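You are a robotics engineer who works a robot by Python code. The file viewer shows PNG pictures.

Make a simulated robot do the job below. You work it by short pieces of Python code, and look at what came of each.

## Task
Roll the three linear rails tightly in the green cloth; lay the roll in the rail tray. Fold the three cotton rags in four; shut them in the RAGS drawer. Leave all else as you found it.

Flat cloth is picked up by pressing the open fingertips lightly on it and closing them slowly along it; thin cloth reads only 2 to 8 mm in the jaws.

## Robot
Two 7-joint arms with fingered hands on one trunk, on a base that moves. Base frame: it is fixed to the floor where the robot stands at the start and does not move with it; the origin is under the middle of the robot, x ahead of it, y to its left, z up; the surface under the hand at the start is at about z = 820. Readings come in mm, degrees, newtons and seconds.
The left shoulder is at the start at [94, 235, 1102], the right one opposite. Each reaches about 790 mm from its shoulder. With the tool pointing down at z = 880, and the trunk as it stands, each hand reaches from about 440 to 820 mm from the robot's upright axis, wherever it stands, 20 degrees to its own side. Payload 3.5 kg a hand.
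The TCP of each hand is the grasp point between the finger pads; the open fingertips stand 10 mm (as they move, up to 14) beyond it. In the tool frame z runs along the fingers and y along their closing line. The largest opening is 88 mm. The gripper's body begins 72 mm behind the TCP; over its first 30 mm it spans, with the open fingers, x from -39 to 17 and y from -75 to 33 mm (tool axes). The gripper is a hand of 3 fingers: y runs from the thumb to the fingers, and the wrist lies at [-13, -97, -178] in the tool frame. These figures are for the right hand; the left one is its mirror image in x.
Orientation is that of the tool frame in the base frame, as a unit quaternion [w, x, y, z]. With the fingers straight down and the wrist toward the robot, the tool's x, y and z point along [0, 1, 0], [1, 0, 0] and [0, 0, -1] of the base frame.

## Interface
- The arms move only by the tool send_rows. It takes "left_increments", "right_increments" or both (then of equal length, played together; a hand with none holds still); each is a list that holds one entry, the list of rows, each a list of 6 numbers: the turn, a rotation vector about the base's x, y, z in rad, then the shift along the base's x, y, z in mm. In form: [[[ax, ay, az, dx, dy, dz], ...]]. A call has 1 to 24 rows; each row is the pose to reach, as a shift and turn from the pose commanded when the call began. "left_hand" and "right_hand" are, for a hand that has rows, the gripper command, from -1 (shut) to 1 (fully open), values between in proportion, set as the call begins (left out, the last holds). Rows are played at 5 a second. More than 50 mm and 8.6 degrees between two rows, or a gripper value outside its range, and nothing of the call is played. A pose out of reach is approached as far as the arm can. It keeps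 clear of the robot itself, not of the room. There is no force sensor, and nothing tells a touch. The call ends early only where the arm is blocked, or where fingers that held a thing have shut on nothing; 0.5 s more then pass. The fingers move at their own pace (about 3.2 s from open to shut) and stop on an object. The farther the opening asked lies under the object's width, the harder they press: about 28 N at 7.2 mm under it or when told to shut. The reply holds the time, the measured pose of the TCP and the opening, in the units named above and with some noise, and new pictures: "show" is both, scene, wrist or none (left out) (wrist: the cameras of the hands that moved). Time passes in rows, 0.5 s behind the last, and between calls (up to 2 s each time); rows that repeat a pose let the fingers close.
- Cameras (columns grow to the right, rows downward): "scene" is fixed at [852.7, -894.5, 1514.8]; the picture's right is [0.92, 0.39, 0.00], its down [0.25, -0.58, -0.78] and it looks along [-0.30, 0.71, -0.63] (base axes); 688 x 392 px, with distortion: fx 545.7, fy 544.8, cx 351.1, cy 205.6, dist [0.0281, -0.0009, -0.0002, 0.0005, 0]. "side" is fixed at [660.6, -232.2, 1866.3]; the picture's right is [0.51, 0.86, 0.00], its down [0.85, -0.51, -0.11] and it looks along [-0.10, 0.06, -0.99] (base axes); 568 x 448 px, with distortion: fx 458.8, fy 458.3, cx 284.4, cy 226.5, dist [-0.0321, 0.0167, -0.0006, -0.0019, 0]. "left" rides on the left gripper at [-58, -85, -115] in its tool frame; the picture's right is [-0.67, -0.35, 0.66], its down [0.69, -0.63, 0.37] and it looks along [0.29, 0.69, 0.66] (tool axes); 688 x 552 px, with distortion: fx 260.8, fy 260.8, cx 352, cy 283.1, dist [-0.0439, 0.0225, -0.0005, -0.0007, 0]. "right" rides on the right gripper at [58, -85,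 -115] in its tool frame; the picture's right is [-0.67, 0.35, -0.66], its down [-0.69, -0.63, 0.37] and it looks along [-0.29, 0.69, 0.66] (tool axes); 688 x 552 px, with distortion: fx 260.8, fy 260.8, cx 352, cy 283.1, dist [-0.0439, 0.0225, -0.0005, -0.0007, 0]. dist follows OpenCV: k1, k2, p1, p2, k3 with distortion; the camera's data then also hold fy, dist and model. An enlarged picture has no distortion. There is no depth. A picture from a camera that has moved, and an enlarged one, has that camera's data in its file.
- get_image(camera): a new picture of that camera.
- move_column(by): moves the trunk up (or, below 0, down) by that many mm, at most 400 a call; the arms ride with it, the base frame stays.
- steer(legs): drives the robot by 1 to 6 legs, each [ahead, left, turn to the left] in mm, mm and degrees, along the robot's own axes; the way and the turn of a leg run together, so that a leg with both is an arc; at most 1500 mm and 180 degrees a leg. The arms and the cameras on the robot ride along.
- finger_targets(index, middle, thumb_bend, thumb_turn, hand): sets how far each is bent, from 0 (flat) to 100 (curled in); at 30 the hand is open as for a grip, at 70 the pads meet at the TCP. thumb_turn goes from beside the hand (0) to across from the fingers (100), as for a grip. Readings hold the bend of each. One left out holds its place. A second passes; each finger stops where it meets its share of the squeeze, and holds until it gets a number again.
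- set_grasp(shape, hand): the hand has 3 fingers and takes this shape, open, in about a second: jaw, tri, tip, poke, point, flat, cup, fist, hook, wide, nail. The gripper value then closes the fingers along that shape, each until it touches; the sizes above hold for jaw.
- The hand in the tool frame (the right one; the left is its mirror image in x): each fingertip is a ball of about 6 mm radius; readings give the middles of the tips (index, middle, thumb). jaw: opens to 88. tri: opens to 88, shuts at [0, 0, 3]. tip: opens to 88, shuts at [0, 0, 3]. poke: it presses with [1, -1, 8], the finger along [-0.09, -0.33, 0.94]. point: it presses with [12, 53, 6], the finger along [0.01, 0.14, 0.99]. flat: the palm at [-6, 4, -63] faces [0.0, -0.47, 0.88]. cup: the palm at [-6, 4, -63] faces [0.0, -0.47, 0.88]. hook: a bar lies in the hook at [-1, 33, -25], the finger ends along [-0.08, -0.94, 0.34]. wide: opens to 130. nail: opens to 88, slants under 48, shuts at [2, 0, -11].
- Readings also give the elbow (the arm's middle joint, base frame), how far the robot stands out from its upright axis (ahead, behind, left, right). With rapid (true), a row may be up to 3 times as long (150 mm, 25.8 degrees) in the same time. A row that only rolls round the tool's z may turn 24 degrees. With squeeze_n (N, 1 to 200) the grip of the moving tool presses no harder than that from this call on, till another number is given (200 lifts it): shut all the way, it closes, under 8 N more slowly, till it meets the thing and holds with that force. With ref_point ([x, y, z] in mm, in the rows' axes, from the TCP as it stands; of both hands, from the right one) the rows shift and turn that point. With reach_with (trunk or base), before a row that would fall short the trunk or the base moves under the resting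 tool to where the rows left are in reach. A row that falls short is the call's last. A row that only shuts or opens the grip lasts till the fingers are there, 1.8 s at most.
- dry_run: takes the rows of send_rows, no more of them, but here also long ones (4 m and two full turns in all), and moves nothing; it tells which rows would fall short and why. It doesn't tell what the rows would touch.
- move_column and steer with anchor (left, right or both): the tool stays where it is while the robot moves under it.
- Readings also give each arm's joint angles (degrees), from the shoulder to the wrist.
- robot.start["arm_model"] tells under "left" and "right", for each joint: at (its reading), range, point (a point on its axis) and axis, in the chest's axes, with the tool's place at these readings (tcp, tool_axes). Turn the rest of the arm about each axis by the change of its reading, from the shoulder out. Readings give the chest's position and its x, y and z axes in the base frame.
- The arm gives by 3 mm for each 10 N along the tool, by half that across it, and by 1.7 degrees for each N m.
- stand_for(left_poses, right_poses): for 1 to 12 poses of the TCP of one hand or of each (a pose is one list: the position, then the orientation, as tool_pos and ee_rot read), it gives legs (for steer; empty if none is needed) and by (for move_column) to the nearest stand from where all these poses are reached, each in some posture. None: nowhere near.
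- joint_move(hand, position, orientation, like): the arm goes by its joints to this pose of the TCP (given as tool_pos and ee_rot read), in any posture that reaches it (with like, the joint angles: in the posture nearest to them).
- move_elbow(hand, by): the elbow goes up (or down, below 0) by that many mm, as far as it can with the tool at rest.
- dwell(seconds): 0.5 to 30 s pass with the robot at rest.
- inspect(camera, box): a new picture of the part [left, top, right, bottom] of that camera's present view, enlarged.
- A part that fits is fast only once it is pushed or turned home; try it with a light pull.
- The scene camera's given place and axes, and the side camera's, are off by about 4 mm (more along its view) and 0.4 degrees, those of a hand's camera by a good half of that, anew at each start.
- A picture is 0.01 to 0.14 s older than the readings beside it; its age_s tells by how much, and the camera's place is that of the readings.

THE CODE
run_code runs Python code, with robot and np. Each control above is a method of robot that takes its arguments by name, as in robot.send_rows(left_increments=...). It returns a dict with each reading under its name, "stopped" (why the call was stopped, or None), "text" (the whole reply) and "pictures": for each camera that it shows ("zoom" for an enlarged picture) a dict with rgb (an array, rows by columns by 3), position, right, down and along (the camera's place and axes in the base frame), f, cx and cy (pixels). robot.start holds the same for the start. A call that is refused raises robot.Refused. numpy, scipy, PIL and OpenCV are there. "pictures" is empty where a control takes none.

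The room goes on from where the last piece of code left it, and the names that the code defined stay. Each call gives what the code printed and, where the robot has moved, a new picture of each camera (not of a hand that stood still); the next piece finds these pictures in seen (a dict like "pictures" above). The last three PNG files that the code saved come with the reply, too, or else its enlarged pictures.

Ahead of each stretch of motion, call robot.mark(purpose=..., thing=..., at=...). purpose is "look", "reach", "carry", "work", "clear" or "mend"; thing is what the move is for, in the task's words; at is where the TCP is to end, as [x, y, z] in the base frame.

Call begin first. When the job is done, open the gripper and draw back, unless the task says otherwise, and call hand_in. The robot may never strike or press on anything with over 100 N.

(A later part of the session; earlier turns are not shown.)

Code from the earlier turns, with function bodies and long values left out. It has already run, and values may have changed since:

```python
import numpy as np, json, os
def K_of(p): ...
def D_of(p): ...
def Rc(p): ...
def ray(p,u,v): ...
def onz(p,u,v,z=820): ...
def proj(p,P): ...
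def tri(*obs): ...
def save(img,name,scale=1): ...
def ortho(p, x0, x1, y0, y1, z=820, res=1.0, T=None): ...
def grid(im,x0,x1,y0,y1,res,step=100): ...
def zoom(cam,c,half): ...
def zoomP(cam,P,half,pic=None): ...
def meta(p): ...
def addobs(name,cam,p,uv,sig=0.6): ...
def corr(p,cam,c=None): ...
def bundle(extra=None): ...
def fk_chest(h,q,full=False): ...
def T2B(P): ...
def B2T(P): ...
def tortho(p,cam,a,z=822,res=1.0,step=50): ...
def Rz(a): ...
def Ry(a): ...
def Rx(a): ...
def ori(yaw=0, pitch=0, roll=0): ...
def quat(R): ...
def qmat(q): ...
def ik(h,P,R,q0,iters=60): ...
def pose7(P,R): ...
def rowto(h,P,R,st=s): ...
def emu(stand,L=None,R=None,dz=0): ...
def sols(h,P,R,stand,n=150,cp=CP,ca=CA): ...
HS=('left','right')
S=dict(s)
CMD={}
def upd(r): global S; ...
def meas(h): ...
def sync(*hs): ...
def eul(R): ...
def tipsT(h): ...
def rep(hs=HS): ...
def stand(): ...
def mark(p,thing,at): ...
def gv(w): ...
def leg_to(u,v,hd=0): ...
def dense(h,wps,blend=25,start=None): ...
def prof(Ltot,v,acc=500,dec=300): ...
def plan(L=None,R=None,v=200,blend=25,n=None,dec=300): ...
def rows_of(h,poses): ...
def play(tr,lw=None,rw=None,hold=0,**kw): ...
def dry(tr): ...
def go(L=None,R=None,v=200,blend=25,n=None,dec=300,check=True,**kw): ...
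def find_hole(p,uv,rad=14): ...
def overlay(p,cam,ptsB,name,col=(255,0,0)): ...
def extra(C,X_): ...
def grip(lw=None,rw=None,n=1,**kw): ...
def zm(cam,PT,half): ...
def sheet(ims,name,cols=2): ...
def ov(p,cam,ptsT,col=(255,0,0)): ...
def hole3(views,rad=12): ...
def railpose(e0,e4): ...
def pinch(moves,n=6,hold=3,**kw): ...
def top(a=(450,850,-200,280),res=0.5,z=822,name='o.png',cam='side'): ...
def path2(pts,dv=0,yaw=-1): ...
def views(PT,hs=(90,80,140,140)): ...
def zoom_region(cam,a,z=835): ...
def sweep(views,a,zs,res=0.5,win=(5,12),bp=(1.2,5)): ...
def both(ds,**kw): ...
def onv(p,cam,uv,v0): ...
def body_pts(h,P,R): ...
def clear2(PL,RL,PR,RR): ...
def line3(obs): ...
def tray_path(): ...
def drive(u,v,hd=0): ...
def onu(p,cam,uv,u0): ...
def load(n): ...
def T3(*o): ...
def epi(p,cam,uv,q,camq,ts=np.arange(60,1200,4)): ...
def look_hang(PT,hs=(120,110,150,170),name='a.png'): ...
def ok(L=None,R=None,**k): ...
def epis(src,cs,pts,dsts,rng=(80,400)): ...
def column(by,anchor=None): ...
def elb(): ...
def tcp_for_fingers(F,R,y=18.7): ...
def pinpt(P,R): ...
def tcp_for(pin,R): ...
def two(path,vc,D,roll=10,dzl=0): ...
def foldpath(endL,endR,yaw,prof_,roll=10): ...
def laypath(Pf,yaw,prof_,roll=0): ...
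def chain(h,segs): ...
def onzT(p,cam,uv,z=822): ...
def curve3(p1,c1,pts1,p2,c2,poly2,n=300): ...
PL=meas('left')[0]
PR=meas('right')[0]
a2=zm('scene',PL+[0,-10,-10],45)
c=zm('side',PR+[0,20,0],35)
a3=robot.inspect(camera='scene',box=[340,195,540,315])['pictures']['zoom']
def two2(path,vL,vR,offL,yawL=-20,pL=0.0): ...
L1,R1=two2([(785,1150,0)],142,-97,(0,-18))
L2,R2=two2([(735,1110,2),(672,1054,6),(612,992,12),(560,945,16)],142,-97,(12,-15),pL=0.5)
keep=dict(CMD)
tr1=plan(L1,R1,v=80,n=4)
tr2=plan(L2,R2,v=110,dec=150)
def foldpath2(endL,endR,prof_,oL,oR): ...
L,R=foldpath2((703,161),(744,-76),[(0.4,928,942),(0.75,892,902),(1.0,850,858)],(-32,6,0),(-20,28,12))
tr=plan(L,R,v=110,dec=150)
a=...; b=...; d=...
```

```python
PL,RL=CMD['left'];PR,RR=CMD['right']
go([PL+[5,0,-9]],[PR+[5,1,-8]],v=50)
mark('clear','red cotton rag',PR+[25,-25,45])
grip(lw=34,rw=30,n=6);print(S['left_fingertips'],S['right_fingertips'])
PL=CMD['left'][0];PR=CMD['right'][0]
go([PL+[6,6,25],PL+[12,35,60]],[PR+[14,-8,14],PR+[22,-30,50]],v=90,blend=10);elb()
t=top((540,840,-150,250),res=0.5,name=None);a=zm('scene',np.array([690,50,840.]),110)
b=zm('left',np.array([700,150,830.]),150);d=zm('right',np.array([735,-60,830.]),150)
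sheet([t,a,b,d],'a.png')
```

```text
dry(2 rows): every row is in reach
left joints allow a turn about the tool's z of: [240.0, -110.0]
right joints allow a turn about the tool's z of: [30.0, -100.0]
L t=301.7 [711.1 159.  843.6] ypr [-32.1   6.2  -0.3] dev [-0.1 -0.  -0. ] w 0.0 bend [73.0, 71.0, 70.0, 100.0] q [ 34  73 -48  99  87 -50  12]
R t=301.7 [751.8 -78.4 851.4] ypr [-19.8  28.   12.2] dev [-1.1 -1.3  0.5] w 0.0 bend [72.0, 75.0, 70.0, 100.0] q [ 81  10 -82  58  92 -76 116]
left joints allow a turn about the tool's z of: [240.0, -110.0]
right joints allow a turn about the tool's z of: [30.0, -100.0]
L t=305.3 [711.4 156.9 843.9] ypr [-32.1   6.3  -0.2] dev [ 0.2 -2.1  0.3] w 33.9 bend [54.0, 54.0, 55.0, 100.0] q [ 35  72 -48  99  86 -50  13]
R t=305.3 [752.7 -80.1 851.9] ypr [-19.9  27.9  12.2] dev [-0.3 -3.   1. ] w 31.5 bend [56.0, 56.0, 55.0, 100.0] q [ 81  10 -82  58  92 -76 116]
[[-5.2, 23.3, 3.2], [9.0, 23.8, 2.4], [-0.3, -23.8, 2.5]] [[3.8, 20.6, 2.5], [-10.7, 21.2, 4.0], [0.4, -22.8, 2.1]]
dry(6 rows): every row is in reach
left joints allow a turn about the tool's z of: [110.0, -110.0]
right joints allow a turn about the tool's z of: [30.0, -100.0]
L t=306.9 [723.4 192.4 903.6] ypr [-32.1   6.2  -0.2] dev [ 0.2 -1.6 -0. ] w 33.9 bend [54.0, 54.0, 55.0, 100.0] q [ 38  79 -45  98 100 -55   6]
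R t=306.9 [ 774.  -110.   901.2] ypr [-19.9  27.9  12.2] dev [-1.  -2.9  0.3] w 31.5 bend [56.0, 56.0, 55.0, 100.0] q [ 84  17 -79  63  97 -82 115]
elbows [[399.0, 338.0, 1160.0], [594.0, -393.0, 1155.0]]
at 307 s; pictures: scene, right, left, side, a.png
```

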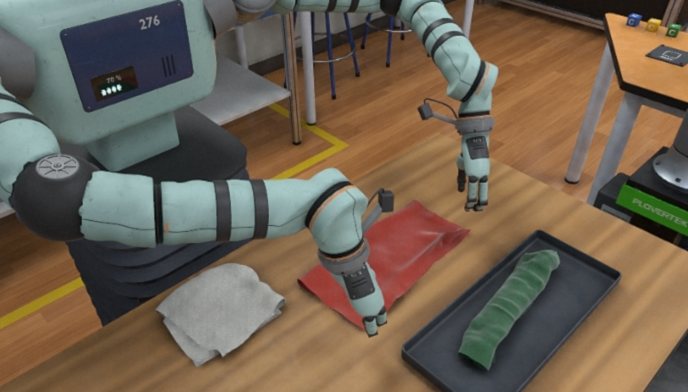

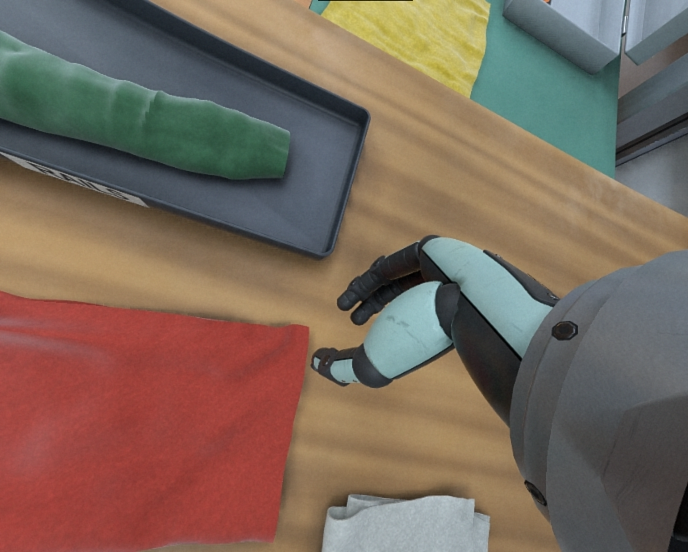

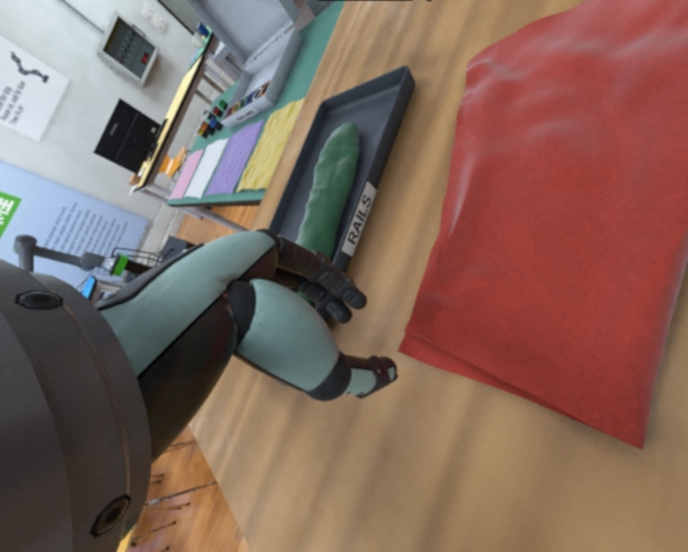

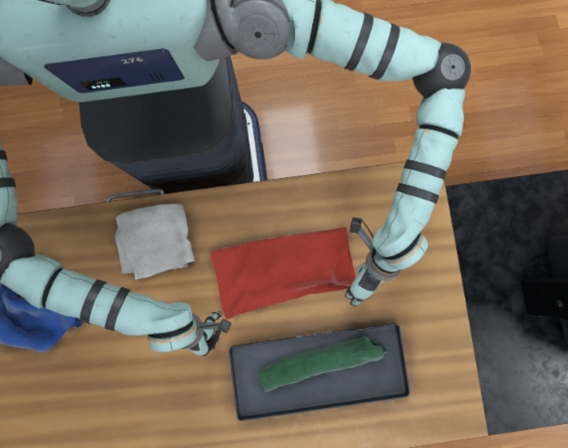

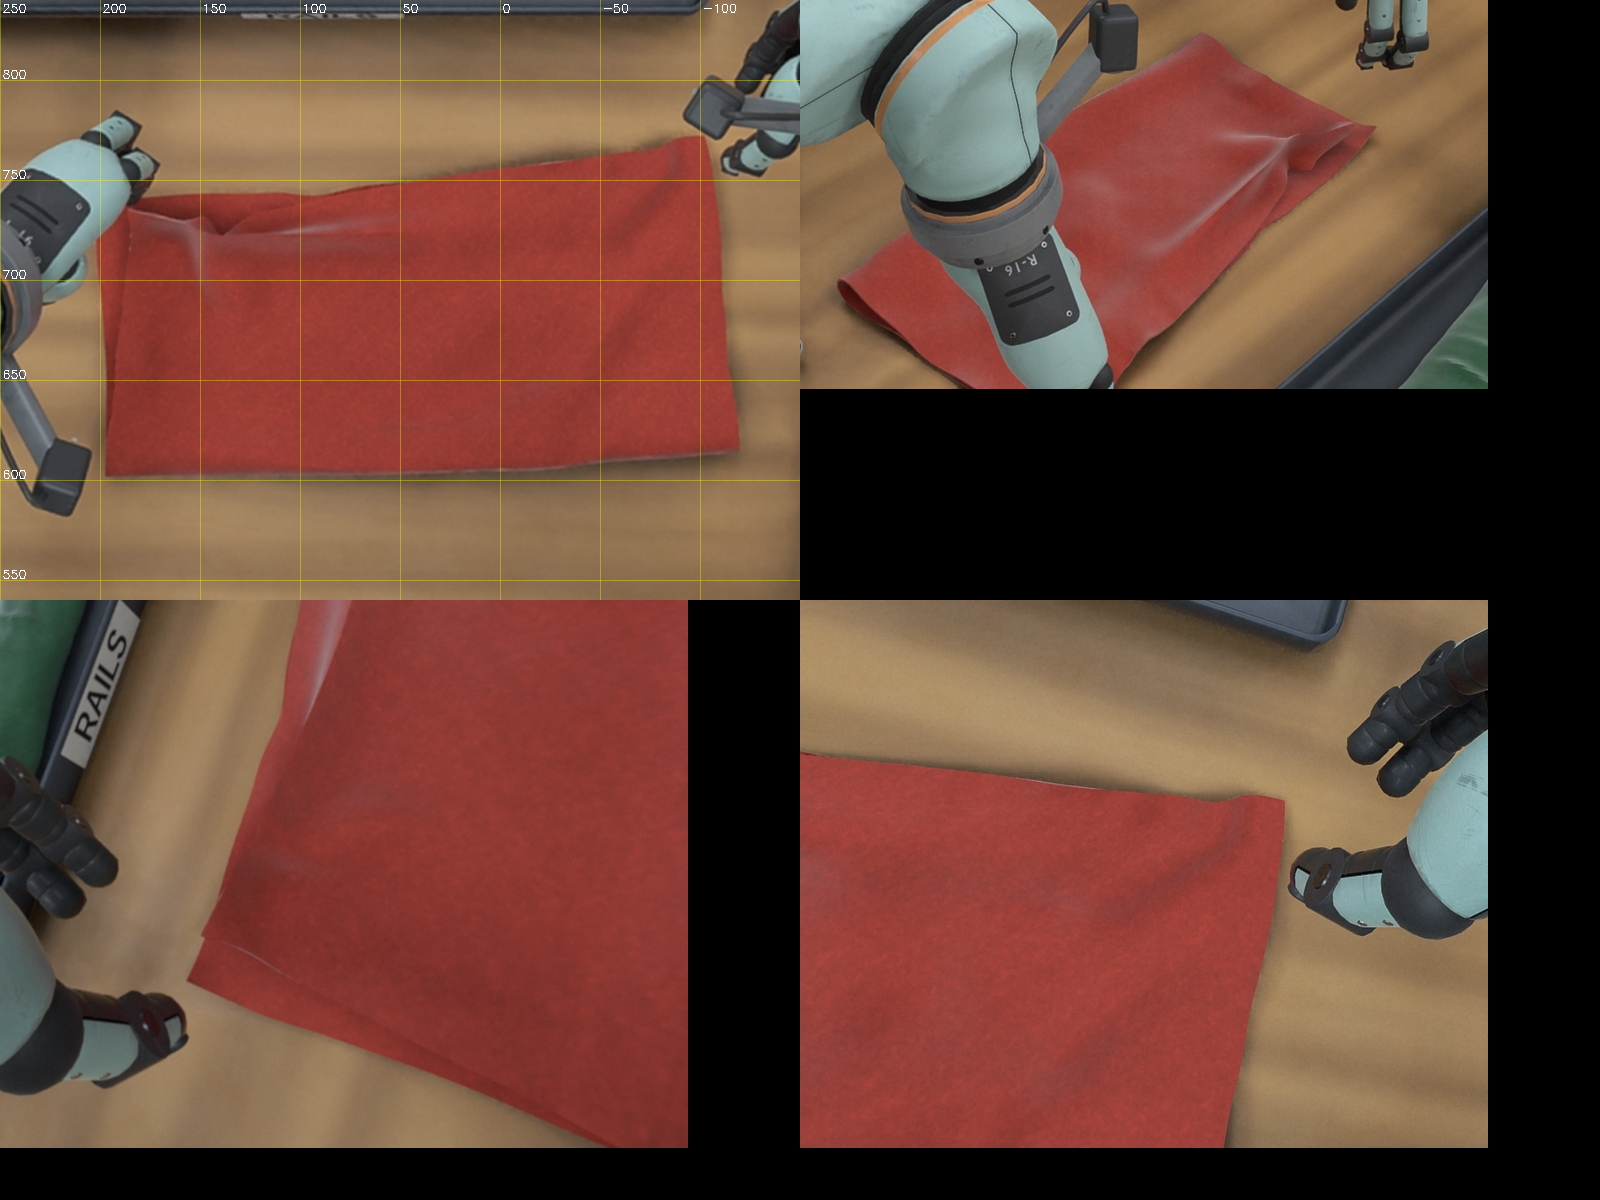

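```python
sync('left','right')
R=ori(95,-0.5,0);Pc=np.array([677,47,830.2])
L=[(np.array([700,250,960.]),ori(-25,5,-15))]
Rr=[(np.array([725,-40,905.]),ori(40,14,6)),(Pc+[0,0,35],R),(Pc+[0,0,6],R)]
tr=plan(L,Rr,v=160);print([round(clear2(*l,*r)) for l,r in zip(tr['left'],tr['right'])])
if dry(tr):
    mark('reach','red cotton rag (centre line)',Pc)
    tr['right']+=[(Pc+[0,0,2],R),(Pc,R)];tr['left']+=[tr['left'][-1]]*2
    play(tr,rw=44);elb();print(tipsT('right'))
    mark('work','red cotton rag (second fold)',Pc)
    play({'right':[(Pc,R)]*10},rw=0);print(tipsT('right'))
    t=top((540,840,-150,250),res=0.5,name=None);a=zm('scene',Pc,90);d=zm('right',Pc,150);b=zm('left',Pc,130)
    sheet([t,a,b,d],'a.png')
```

```text
[231, 225, 221, 218, 217, 217, 216, 217, 219, 222, 223, 219, 215, 210, 205, 200, 196, 191, 186, 181, 176, 174, 178, 180]
dry(24 rows): every row is in reach
left joints allow a turn about the tool's z of: [70.0, -120.0]
right joints allow a turn about the tool's z of: [60.0, -50.0]
left joints allow a turn about the tool's z of: [60.0, -130.0]
right joints allow a turn about the tool's z of: [20.0, 0.0]
L t=312.7 [700.3 249.4 960.2] ypr [-25.3   4.8 -15.1] dev [ 0.3 -0.6  0.2] w 33.9 bend [54.0, 54.0, 55.0, 100.0] q [ 32  88 -37  90 132 -61  -5]
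R t=312.7 [677.4  47.6 831.6] ypr [95.  -0.5  0.1] dev [0.4 0.6 1.4] w 43.0 bend [50.0, 50.0, 50.0, 100.0] q [ 79  -9 -80  36 119 -51 -35]
elbows [[367.0, 352.0, 1195.0], [544.0, -278.0, 1101.0]]
[[669.855  74.406 829.122]
 [683.757  76.127 828.709]
 [679.741  18.758 828.671]]
right joints allow a turn about the tool's z of: [20.0, 0.0]
R t=316.8 [677.9  47.6 832.2] ypr [95.  -0.4  0.2] dev [0.9 0.6 2. ] w 0.0 bend [71.0, 71.0, 68.0, 100.0] q [ 79  -9 -80  36 119 -51 -35]
[[672.435  48.766 829.529]
 [688.044  51.637 829.49 ]
 [678.235  37.532 829.125]]
at 317 s; pictures: scene, right, left, side, a.png
```

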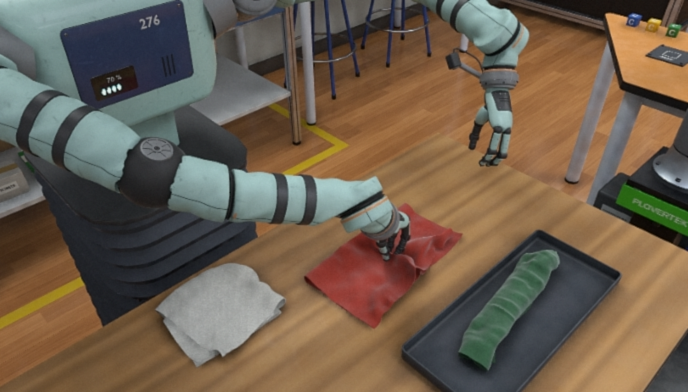

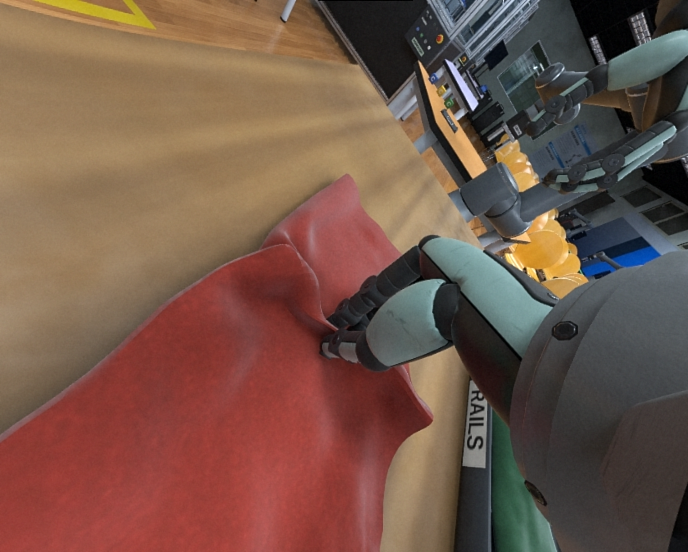

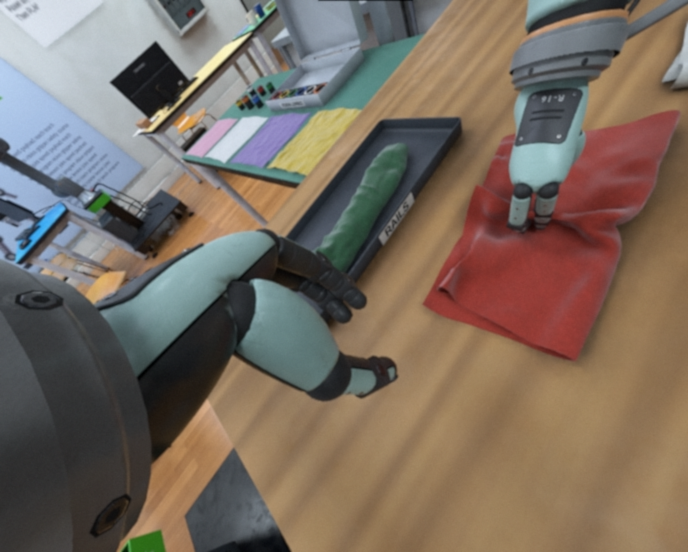

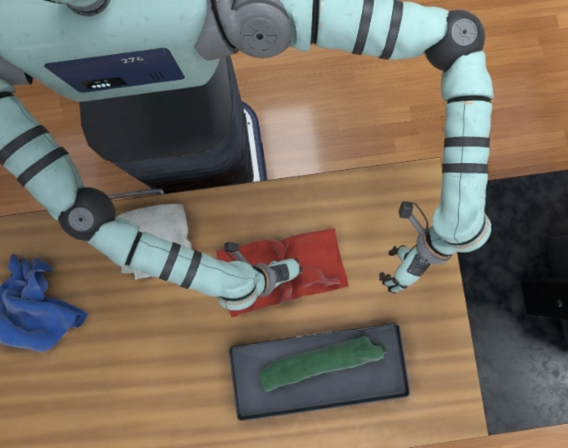

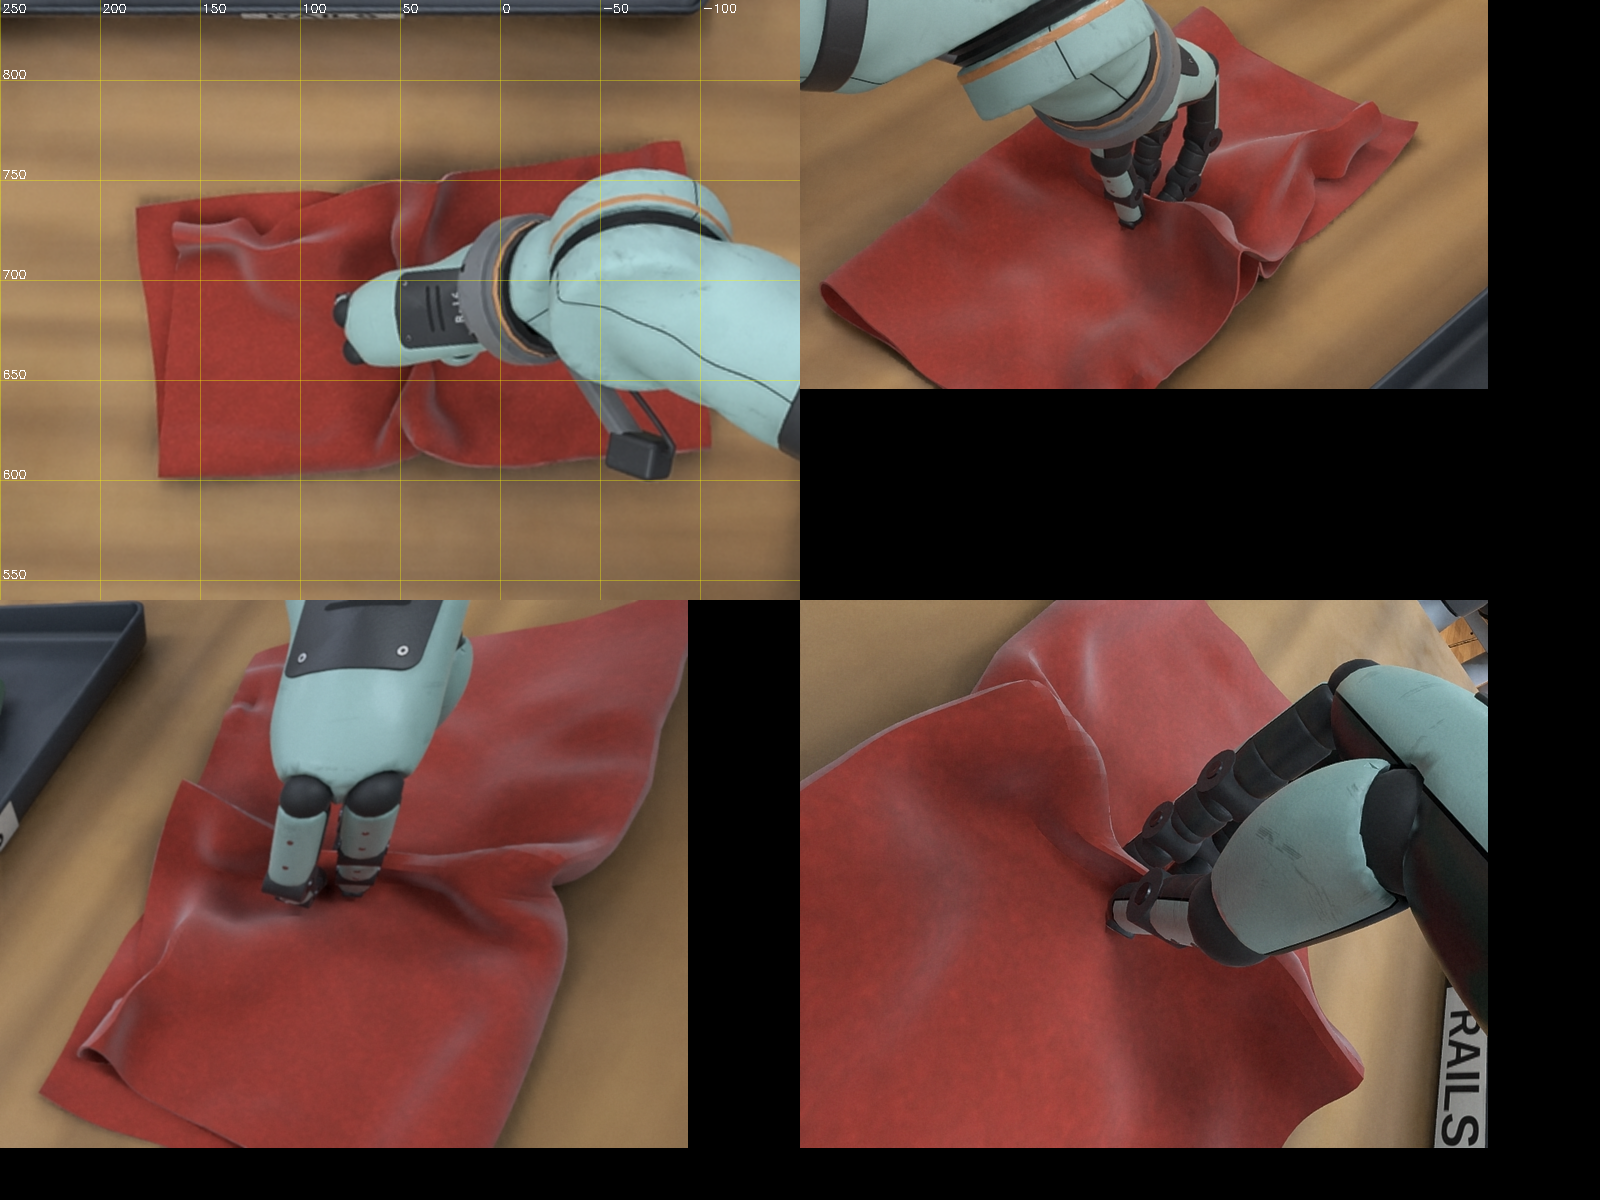

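```python
mark('work','red cotton rag (second fold)',(690,10,1015))
go(R=[Pc+[0,0,140],(np.array([690,10,1015.]),ori(90,0,0))],v=90);print(tipsT('right'));elb()
a,c,b,d=look_hang(np.array([688,15,930.]),(80,70,130,170))
```

```text
dry(13 rows): every row is in reach
right joints allow a turn about the tool's z of: [50.0, -40.0]
R t=319.8 [ 689.9    9.7 1015.9] ypr [90.2  0.2 -0.2] dev [-0.1 -0.3  0.9] w 0.0 bend [71.0, 71.0, 68.0, 100.0] q [ 99  14 -81  69 123 -56  -7]
[[ 684.596   11.276 1013.18 ]
 [ 700.391   12.834 1013.218]
 [ 691.545   -1.799 1013.045]]
elbows [[366.0, 352.0, 1196.0], [595.0, -355.0, 1230.0]]
at 320 s; pictures: scene, right, side, a.png
```

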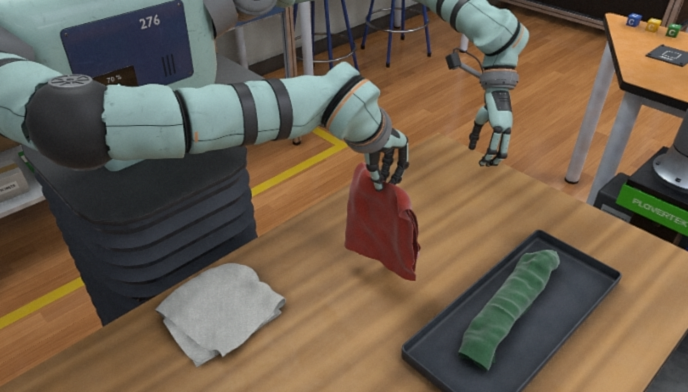

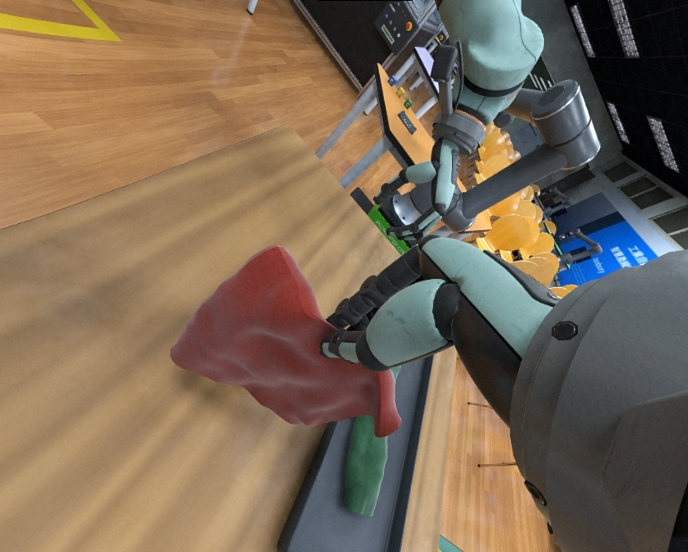

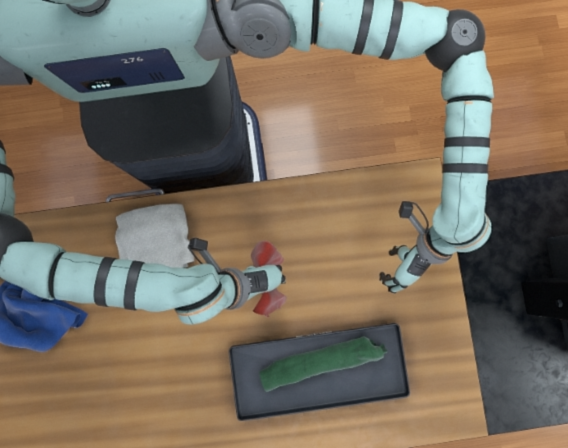

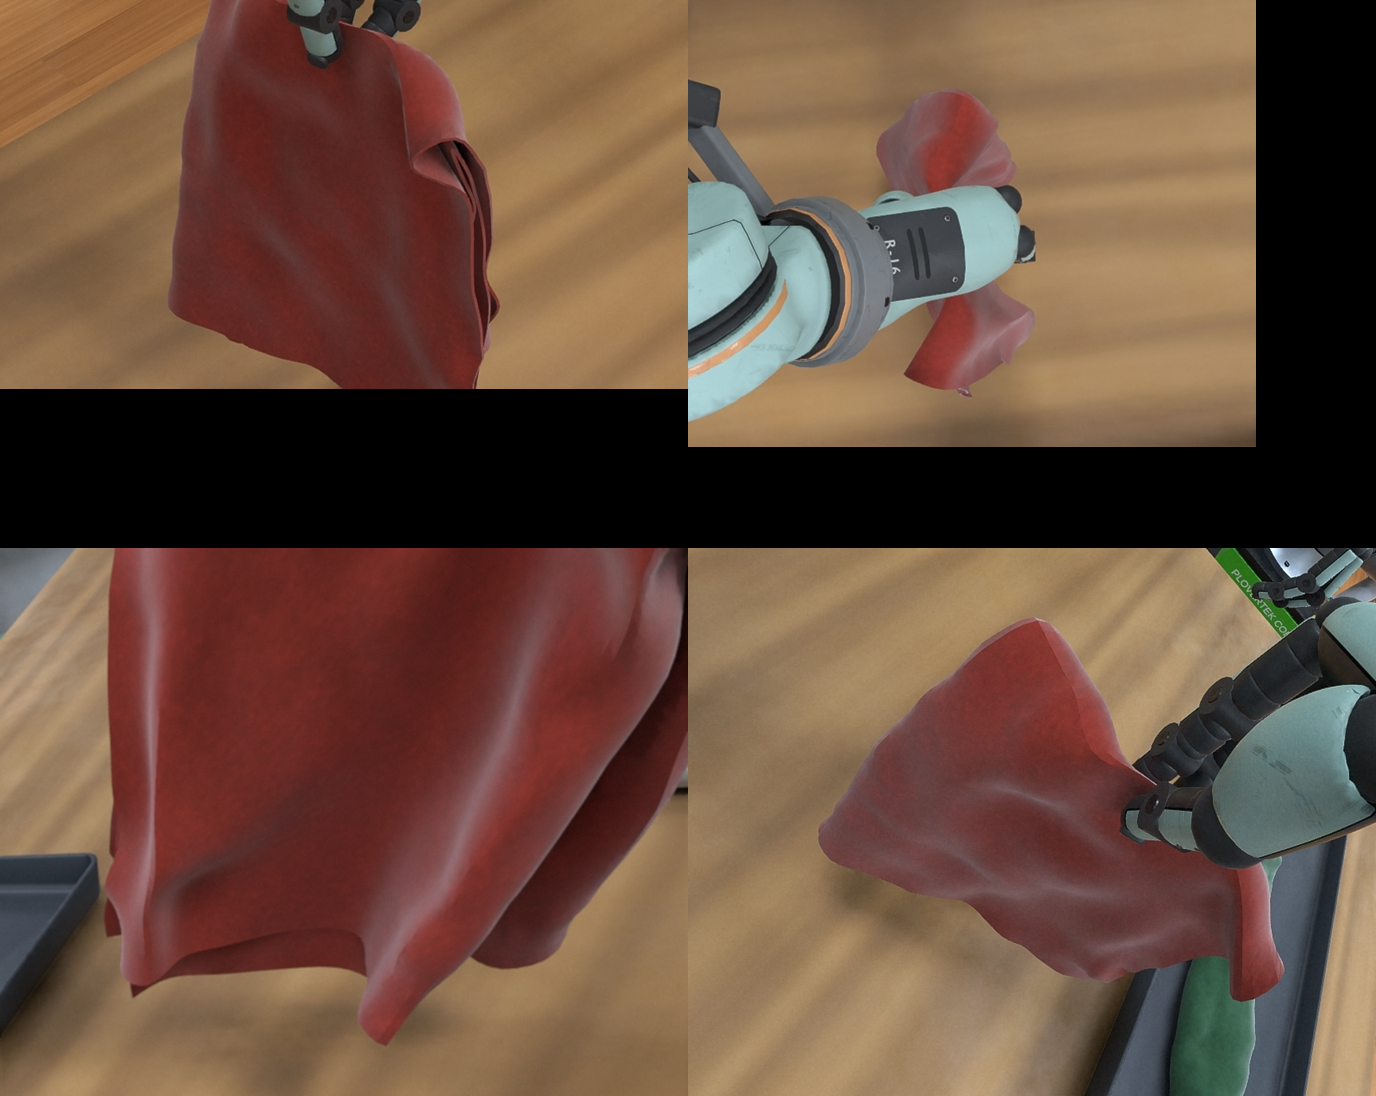

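```python
W=laypath((750,-168),90,[(200,1005,12),(148,960,24),(90,908,33),(35,862,37),(0,841,36)])
tr={'right':chain('right',[([W[0]],dict(v=200)),(W[1:],dict(v=100,dec=150))])}
if dry(tr):
    mark('carry','red cotton rag (folded, onto the table)',W[-1][0])
    play(tr);elb()
    t=top((630,880,-420,-100),res=0.5,name=None);a=zm('scene',np.array([750,-240,840.]),90);d=zm('right',np.array([750,-240,830.]),220)
    t2=top((520,790,-640,-370),res=0.4,name=None)
    sheet([t,a,d,t2],'a.png')
```

```text
dry(27 rows): every row is in reach
right joints allow a turn about the tool's z of: [170.0, -60.0]
right joints allow a turn about the tool's z of: [80.0, -10.0]
R t=327.6 [ 750.6 -163.1  842. ] ypr [90.3 36.4  0.5] dev [0.6 0.3 0.6] w 0.0 bend [71.0, 71.0, 68.0, 100.0] q [ 87   6 -95  44 121 -79 -13]
elbows [[366.0, 352.0, 1196.0], [584.0, -338.0, 1150.0]]
at 328 s; pictures: scene, right, side, a.png
```

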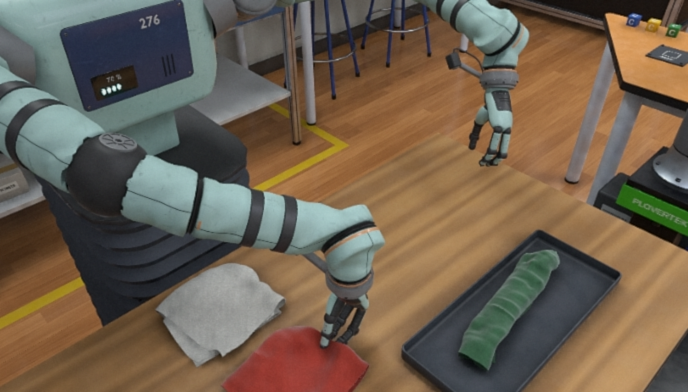

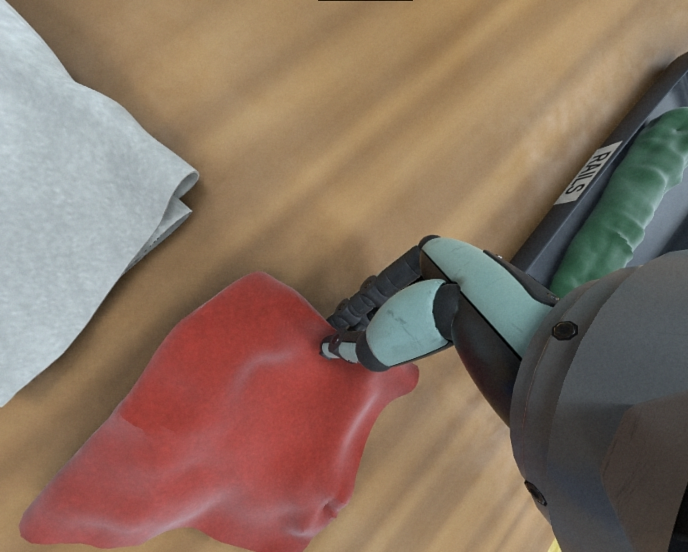

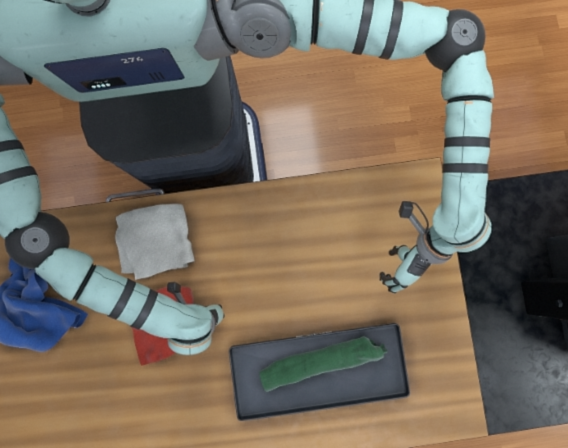

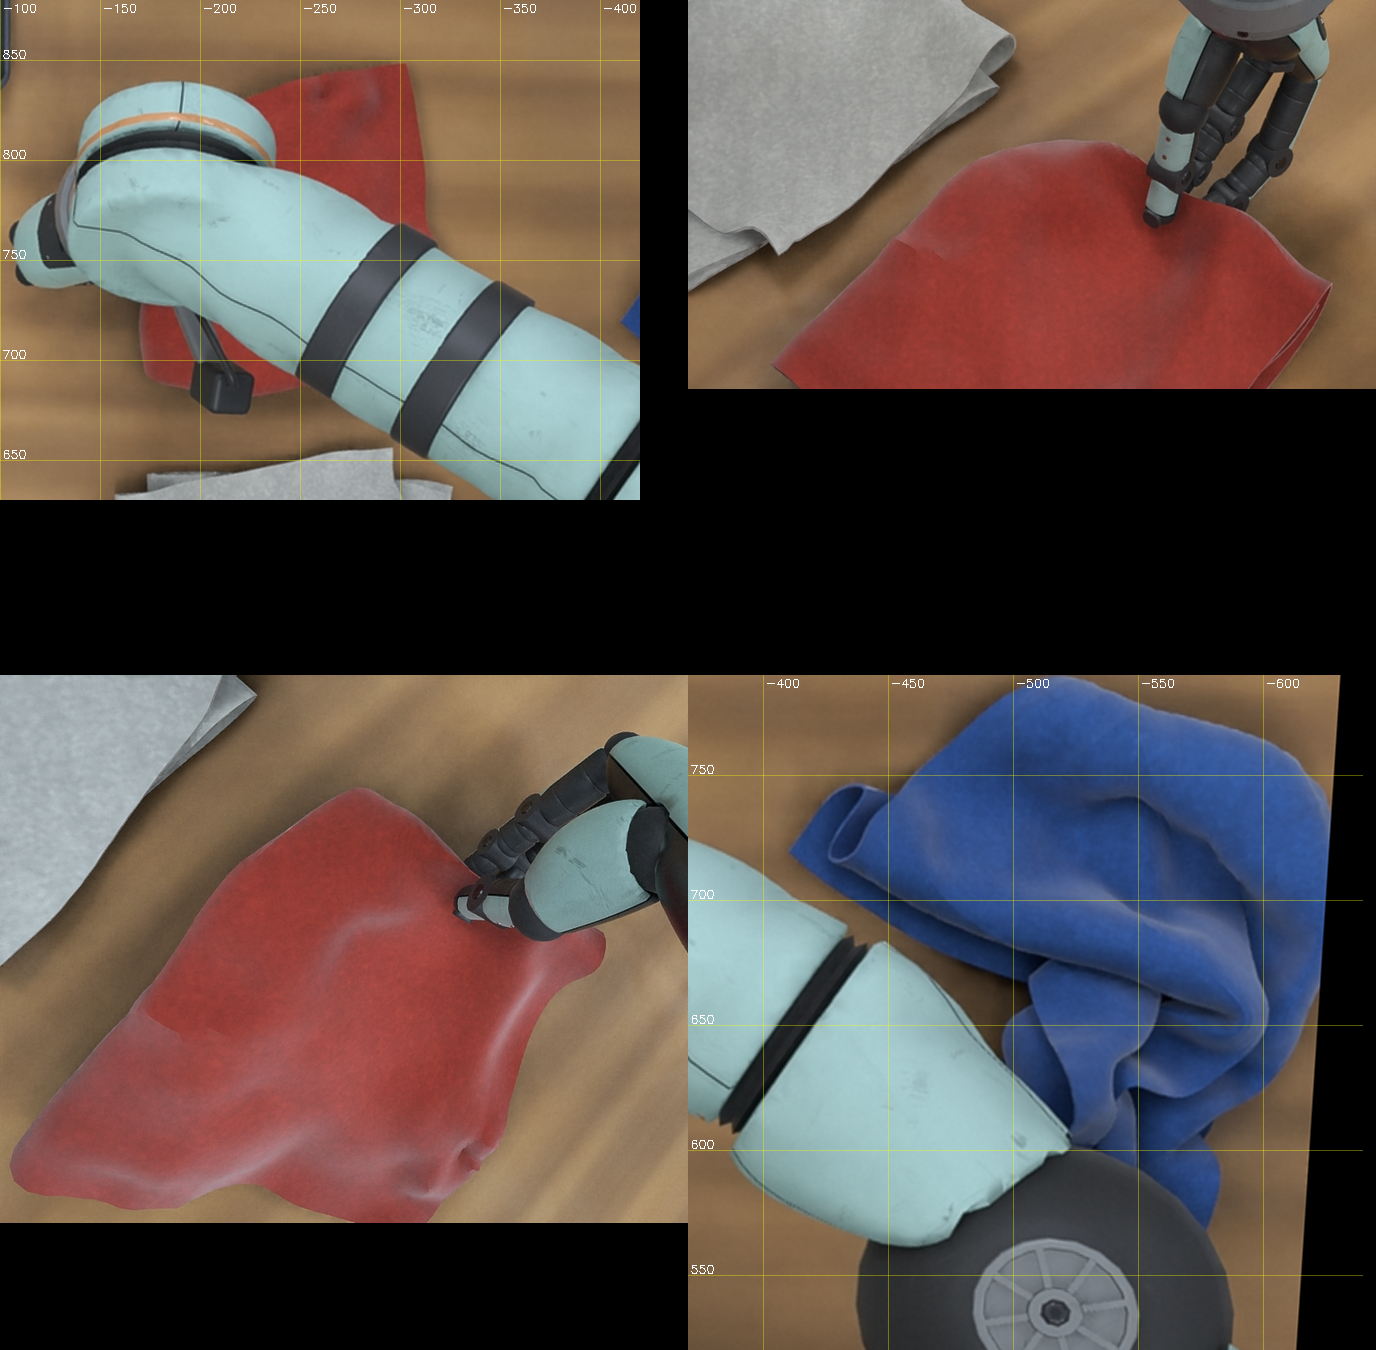

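```python
Pe=CMD['right'][0]
mark('clear','red cotton rag',(830,-480,1020))
grip(rw=22,n=3)
Rr=[Pe+[0,34,3],(Pe+[10,45,65],ori(80,28,5)),(np.array([800,-330,1000.]),ori(50,10,35)),(np.array([830,-490,1020.]),ori(28,0,55))]
Lw=[(np.array([650,60,975.]),ori(-28,3,-10)),(np.array([630,-350,945.]),ori(-35,0,-10))]
tr=plan(Lw,Rr,v=220,blend=15,n=23);print([round(clear2(*l,*r)) for l,r in zip(tr['left'],tr['right'])])
print([round(l[0][1]-r[0][1]) for l,r in zip(tr['left'],tr['right'])])
dry(tr)
```

```text
right joints allow a turn about the tool's z of: [80.0, -10.0]
R t=329.0 [ 750.8 -163.4  842.1] ypr [90.1 36.3  0.4] dev [ 0.8 -0.   0.7] w 23.4 bend [60.0, 60.0, 59.0, 100.0] q [ 87   7 -95  45 121 -79 -13]
[317, 286, 251, 230, 205, 199, 204, 209, 208, 205, 204, 203, 202, 203, 205, 209, 213, 217, 220, 223, 224, 225, 226]
[400, 368, 328, 294, 260, 242, 234, 226, 217, 209, 200, 191, 182, 173, 166, 162, 158, 153, 149, 145, 142, 141, 140]
dry(23 rows): every row is in reach
at 329 s; pictures: scene, right, side
```

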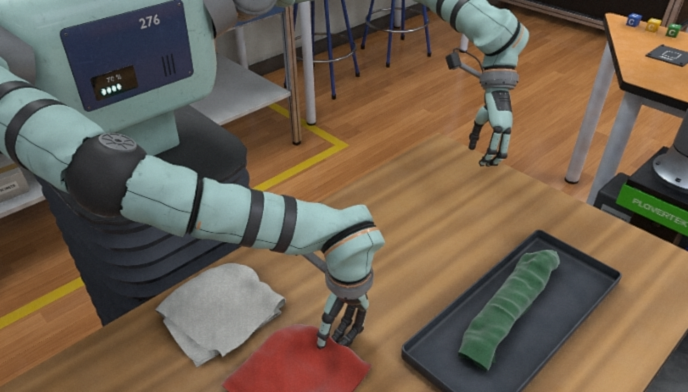

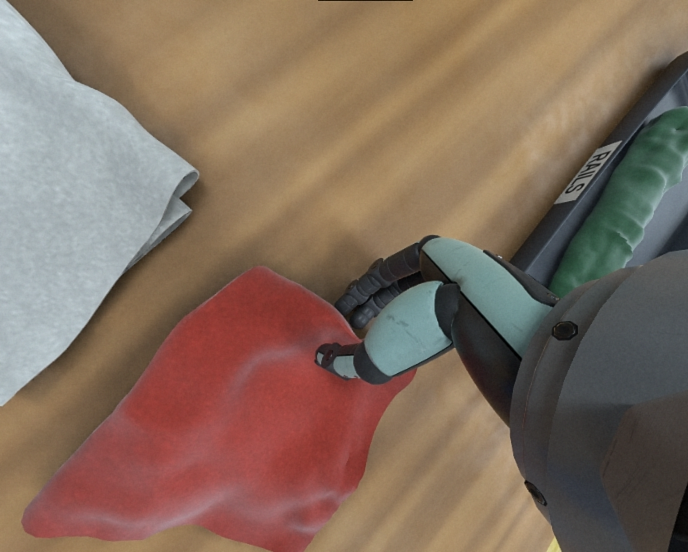

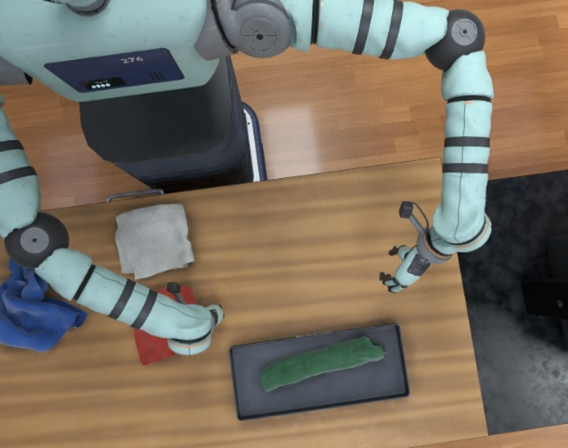

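```python
mark('reach','blue cotton rag (corner)',Lw[-1][0])
play(tr);elb()
t=top((650,880,-350,-120),res=0.4,name=None);b=zm('left',np.array([650,-490,835.]),150);d=zm('right',np.array([755,-270,825.]),110);c=zm('side',np.array([630,-500,835.]),55)
sheet([t,b,d,c],'a.png')
```

```text
left joints allow a turn about the tool's z of: [130.0, -60.0]
right joints allow a turn about the tool's z of: [90.0, 0.0]
L t=334.8 [ 629.8 -349.6  944.7] ypr [-35.   -0.1 -10.1] dev [-0.2  0.4 -0.3] w 33.9 bend [54.0, 54.0, 55.0, 100.0] q [ 70  11 -67  99  63 -88  90]
R t=334.8 [ 831.4 -492.8 1019.8] ypr [28.3 -0.2 55.1] dev [ 1.4 -2.8 -0.2] w 23.4 bend [60.0, 60.0, 59.0, 100.0] q [  64   44  -15   26  143 -113   13]
elbows [[570.0, 28.0, 1082.0], [547.0, -569.0, 1133.0]]
at 335 s; pictures: scene, right, left, side, a.png
```

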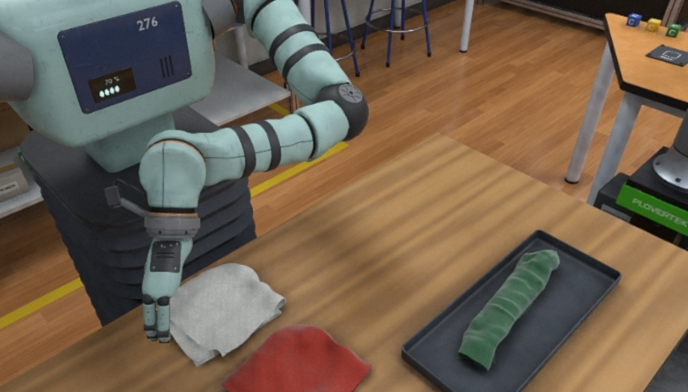

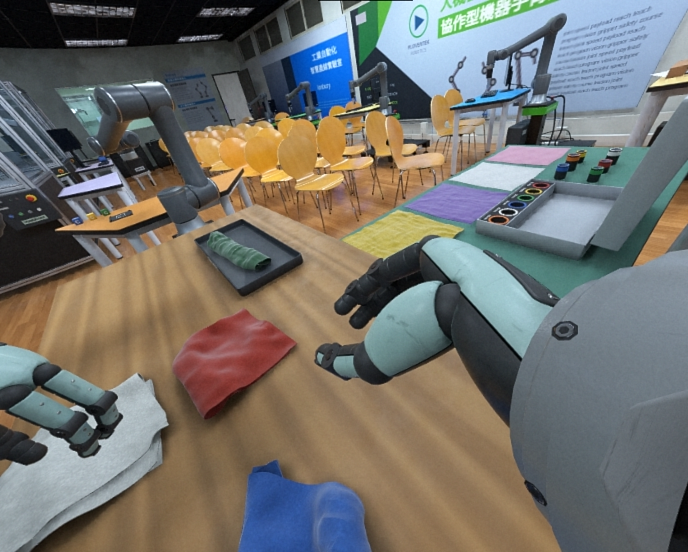

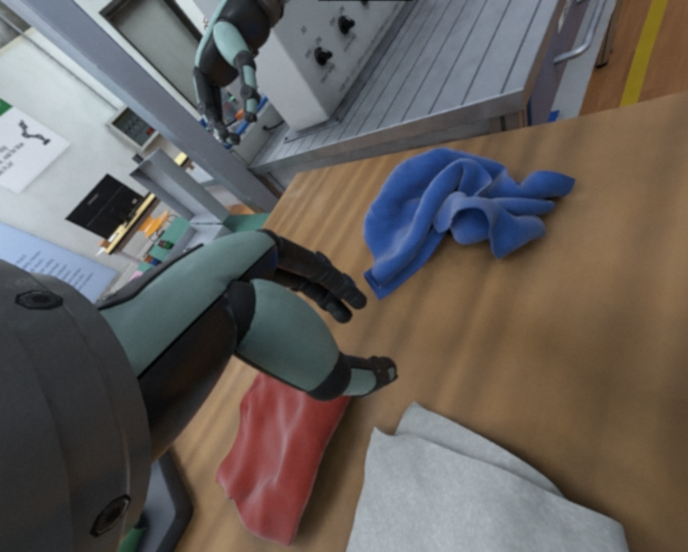

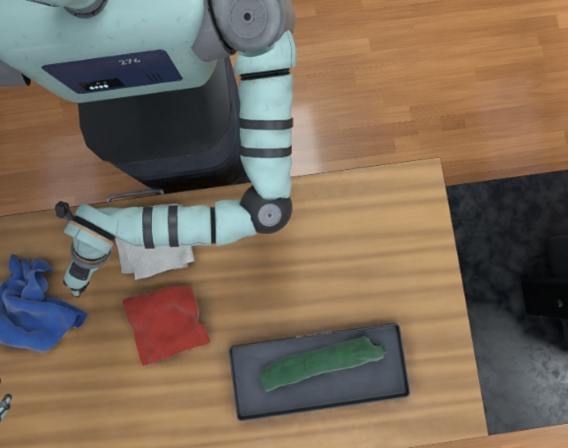

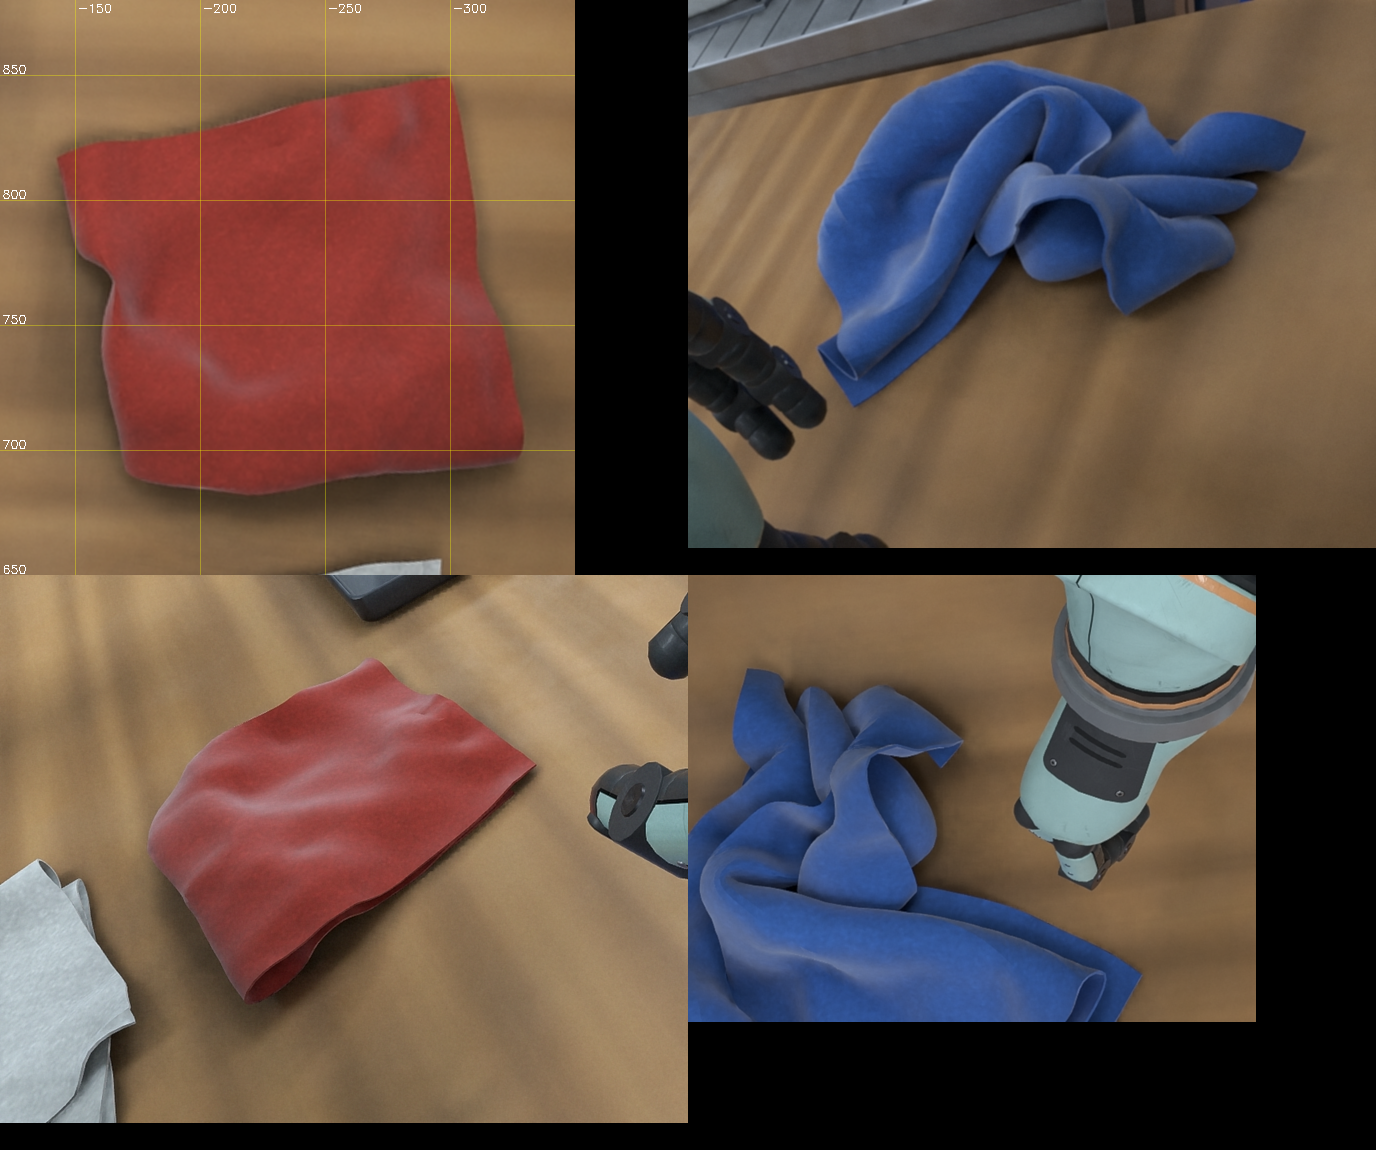

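```python
Q=np.array([603,-490,835.])
b=zm('left',Q,50);c=zm('side',Q,30)
b2=zm('left',np.array([720,-430,828.]),50);a=zm('scene',np.array([750,-240,830.]),90)
sheet([b,c,b2,a],'a.png')
```

```text
at 335 s; pictures: a.png
```

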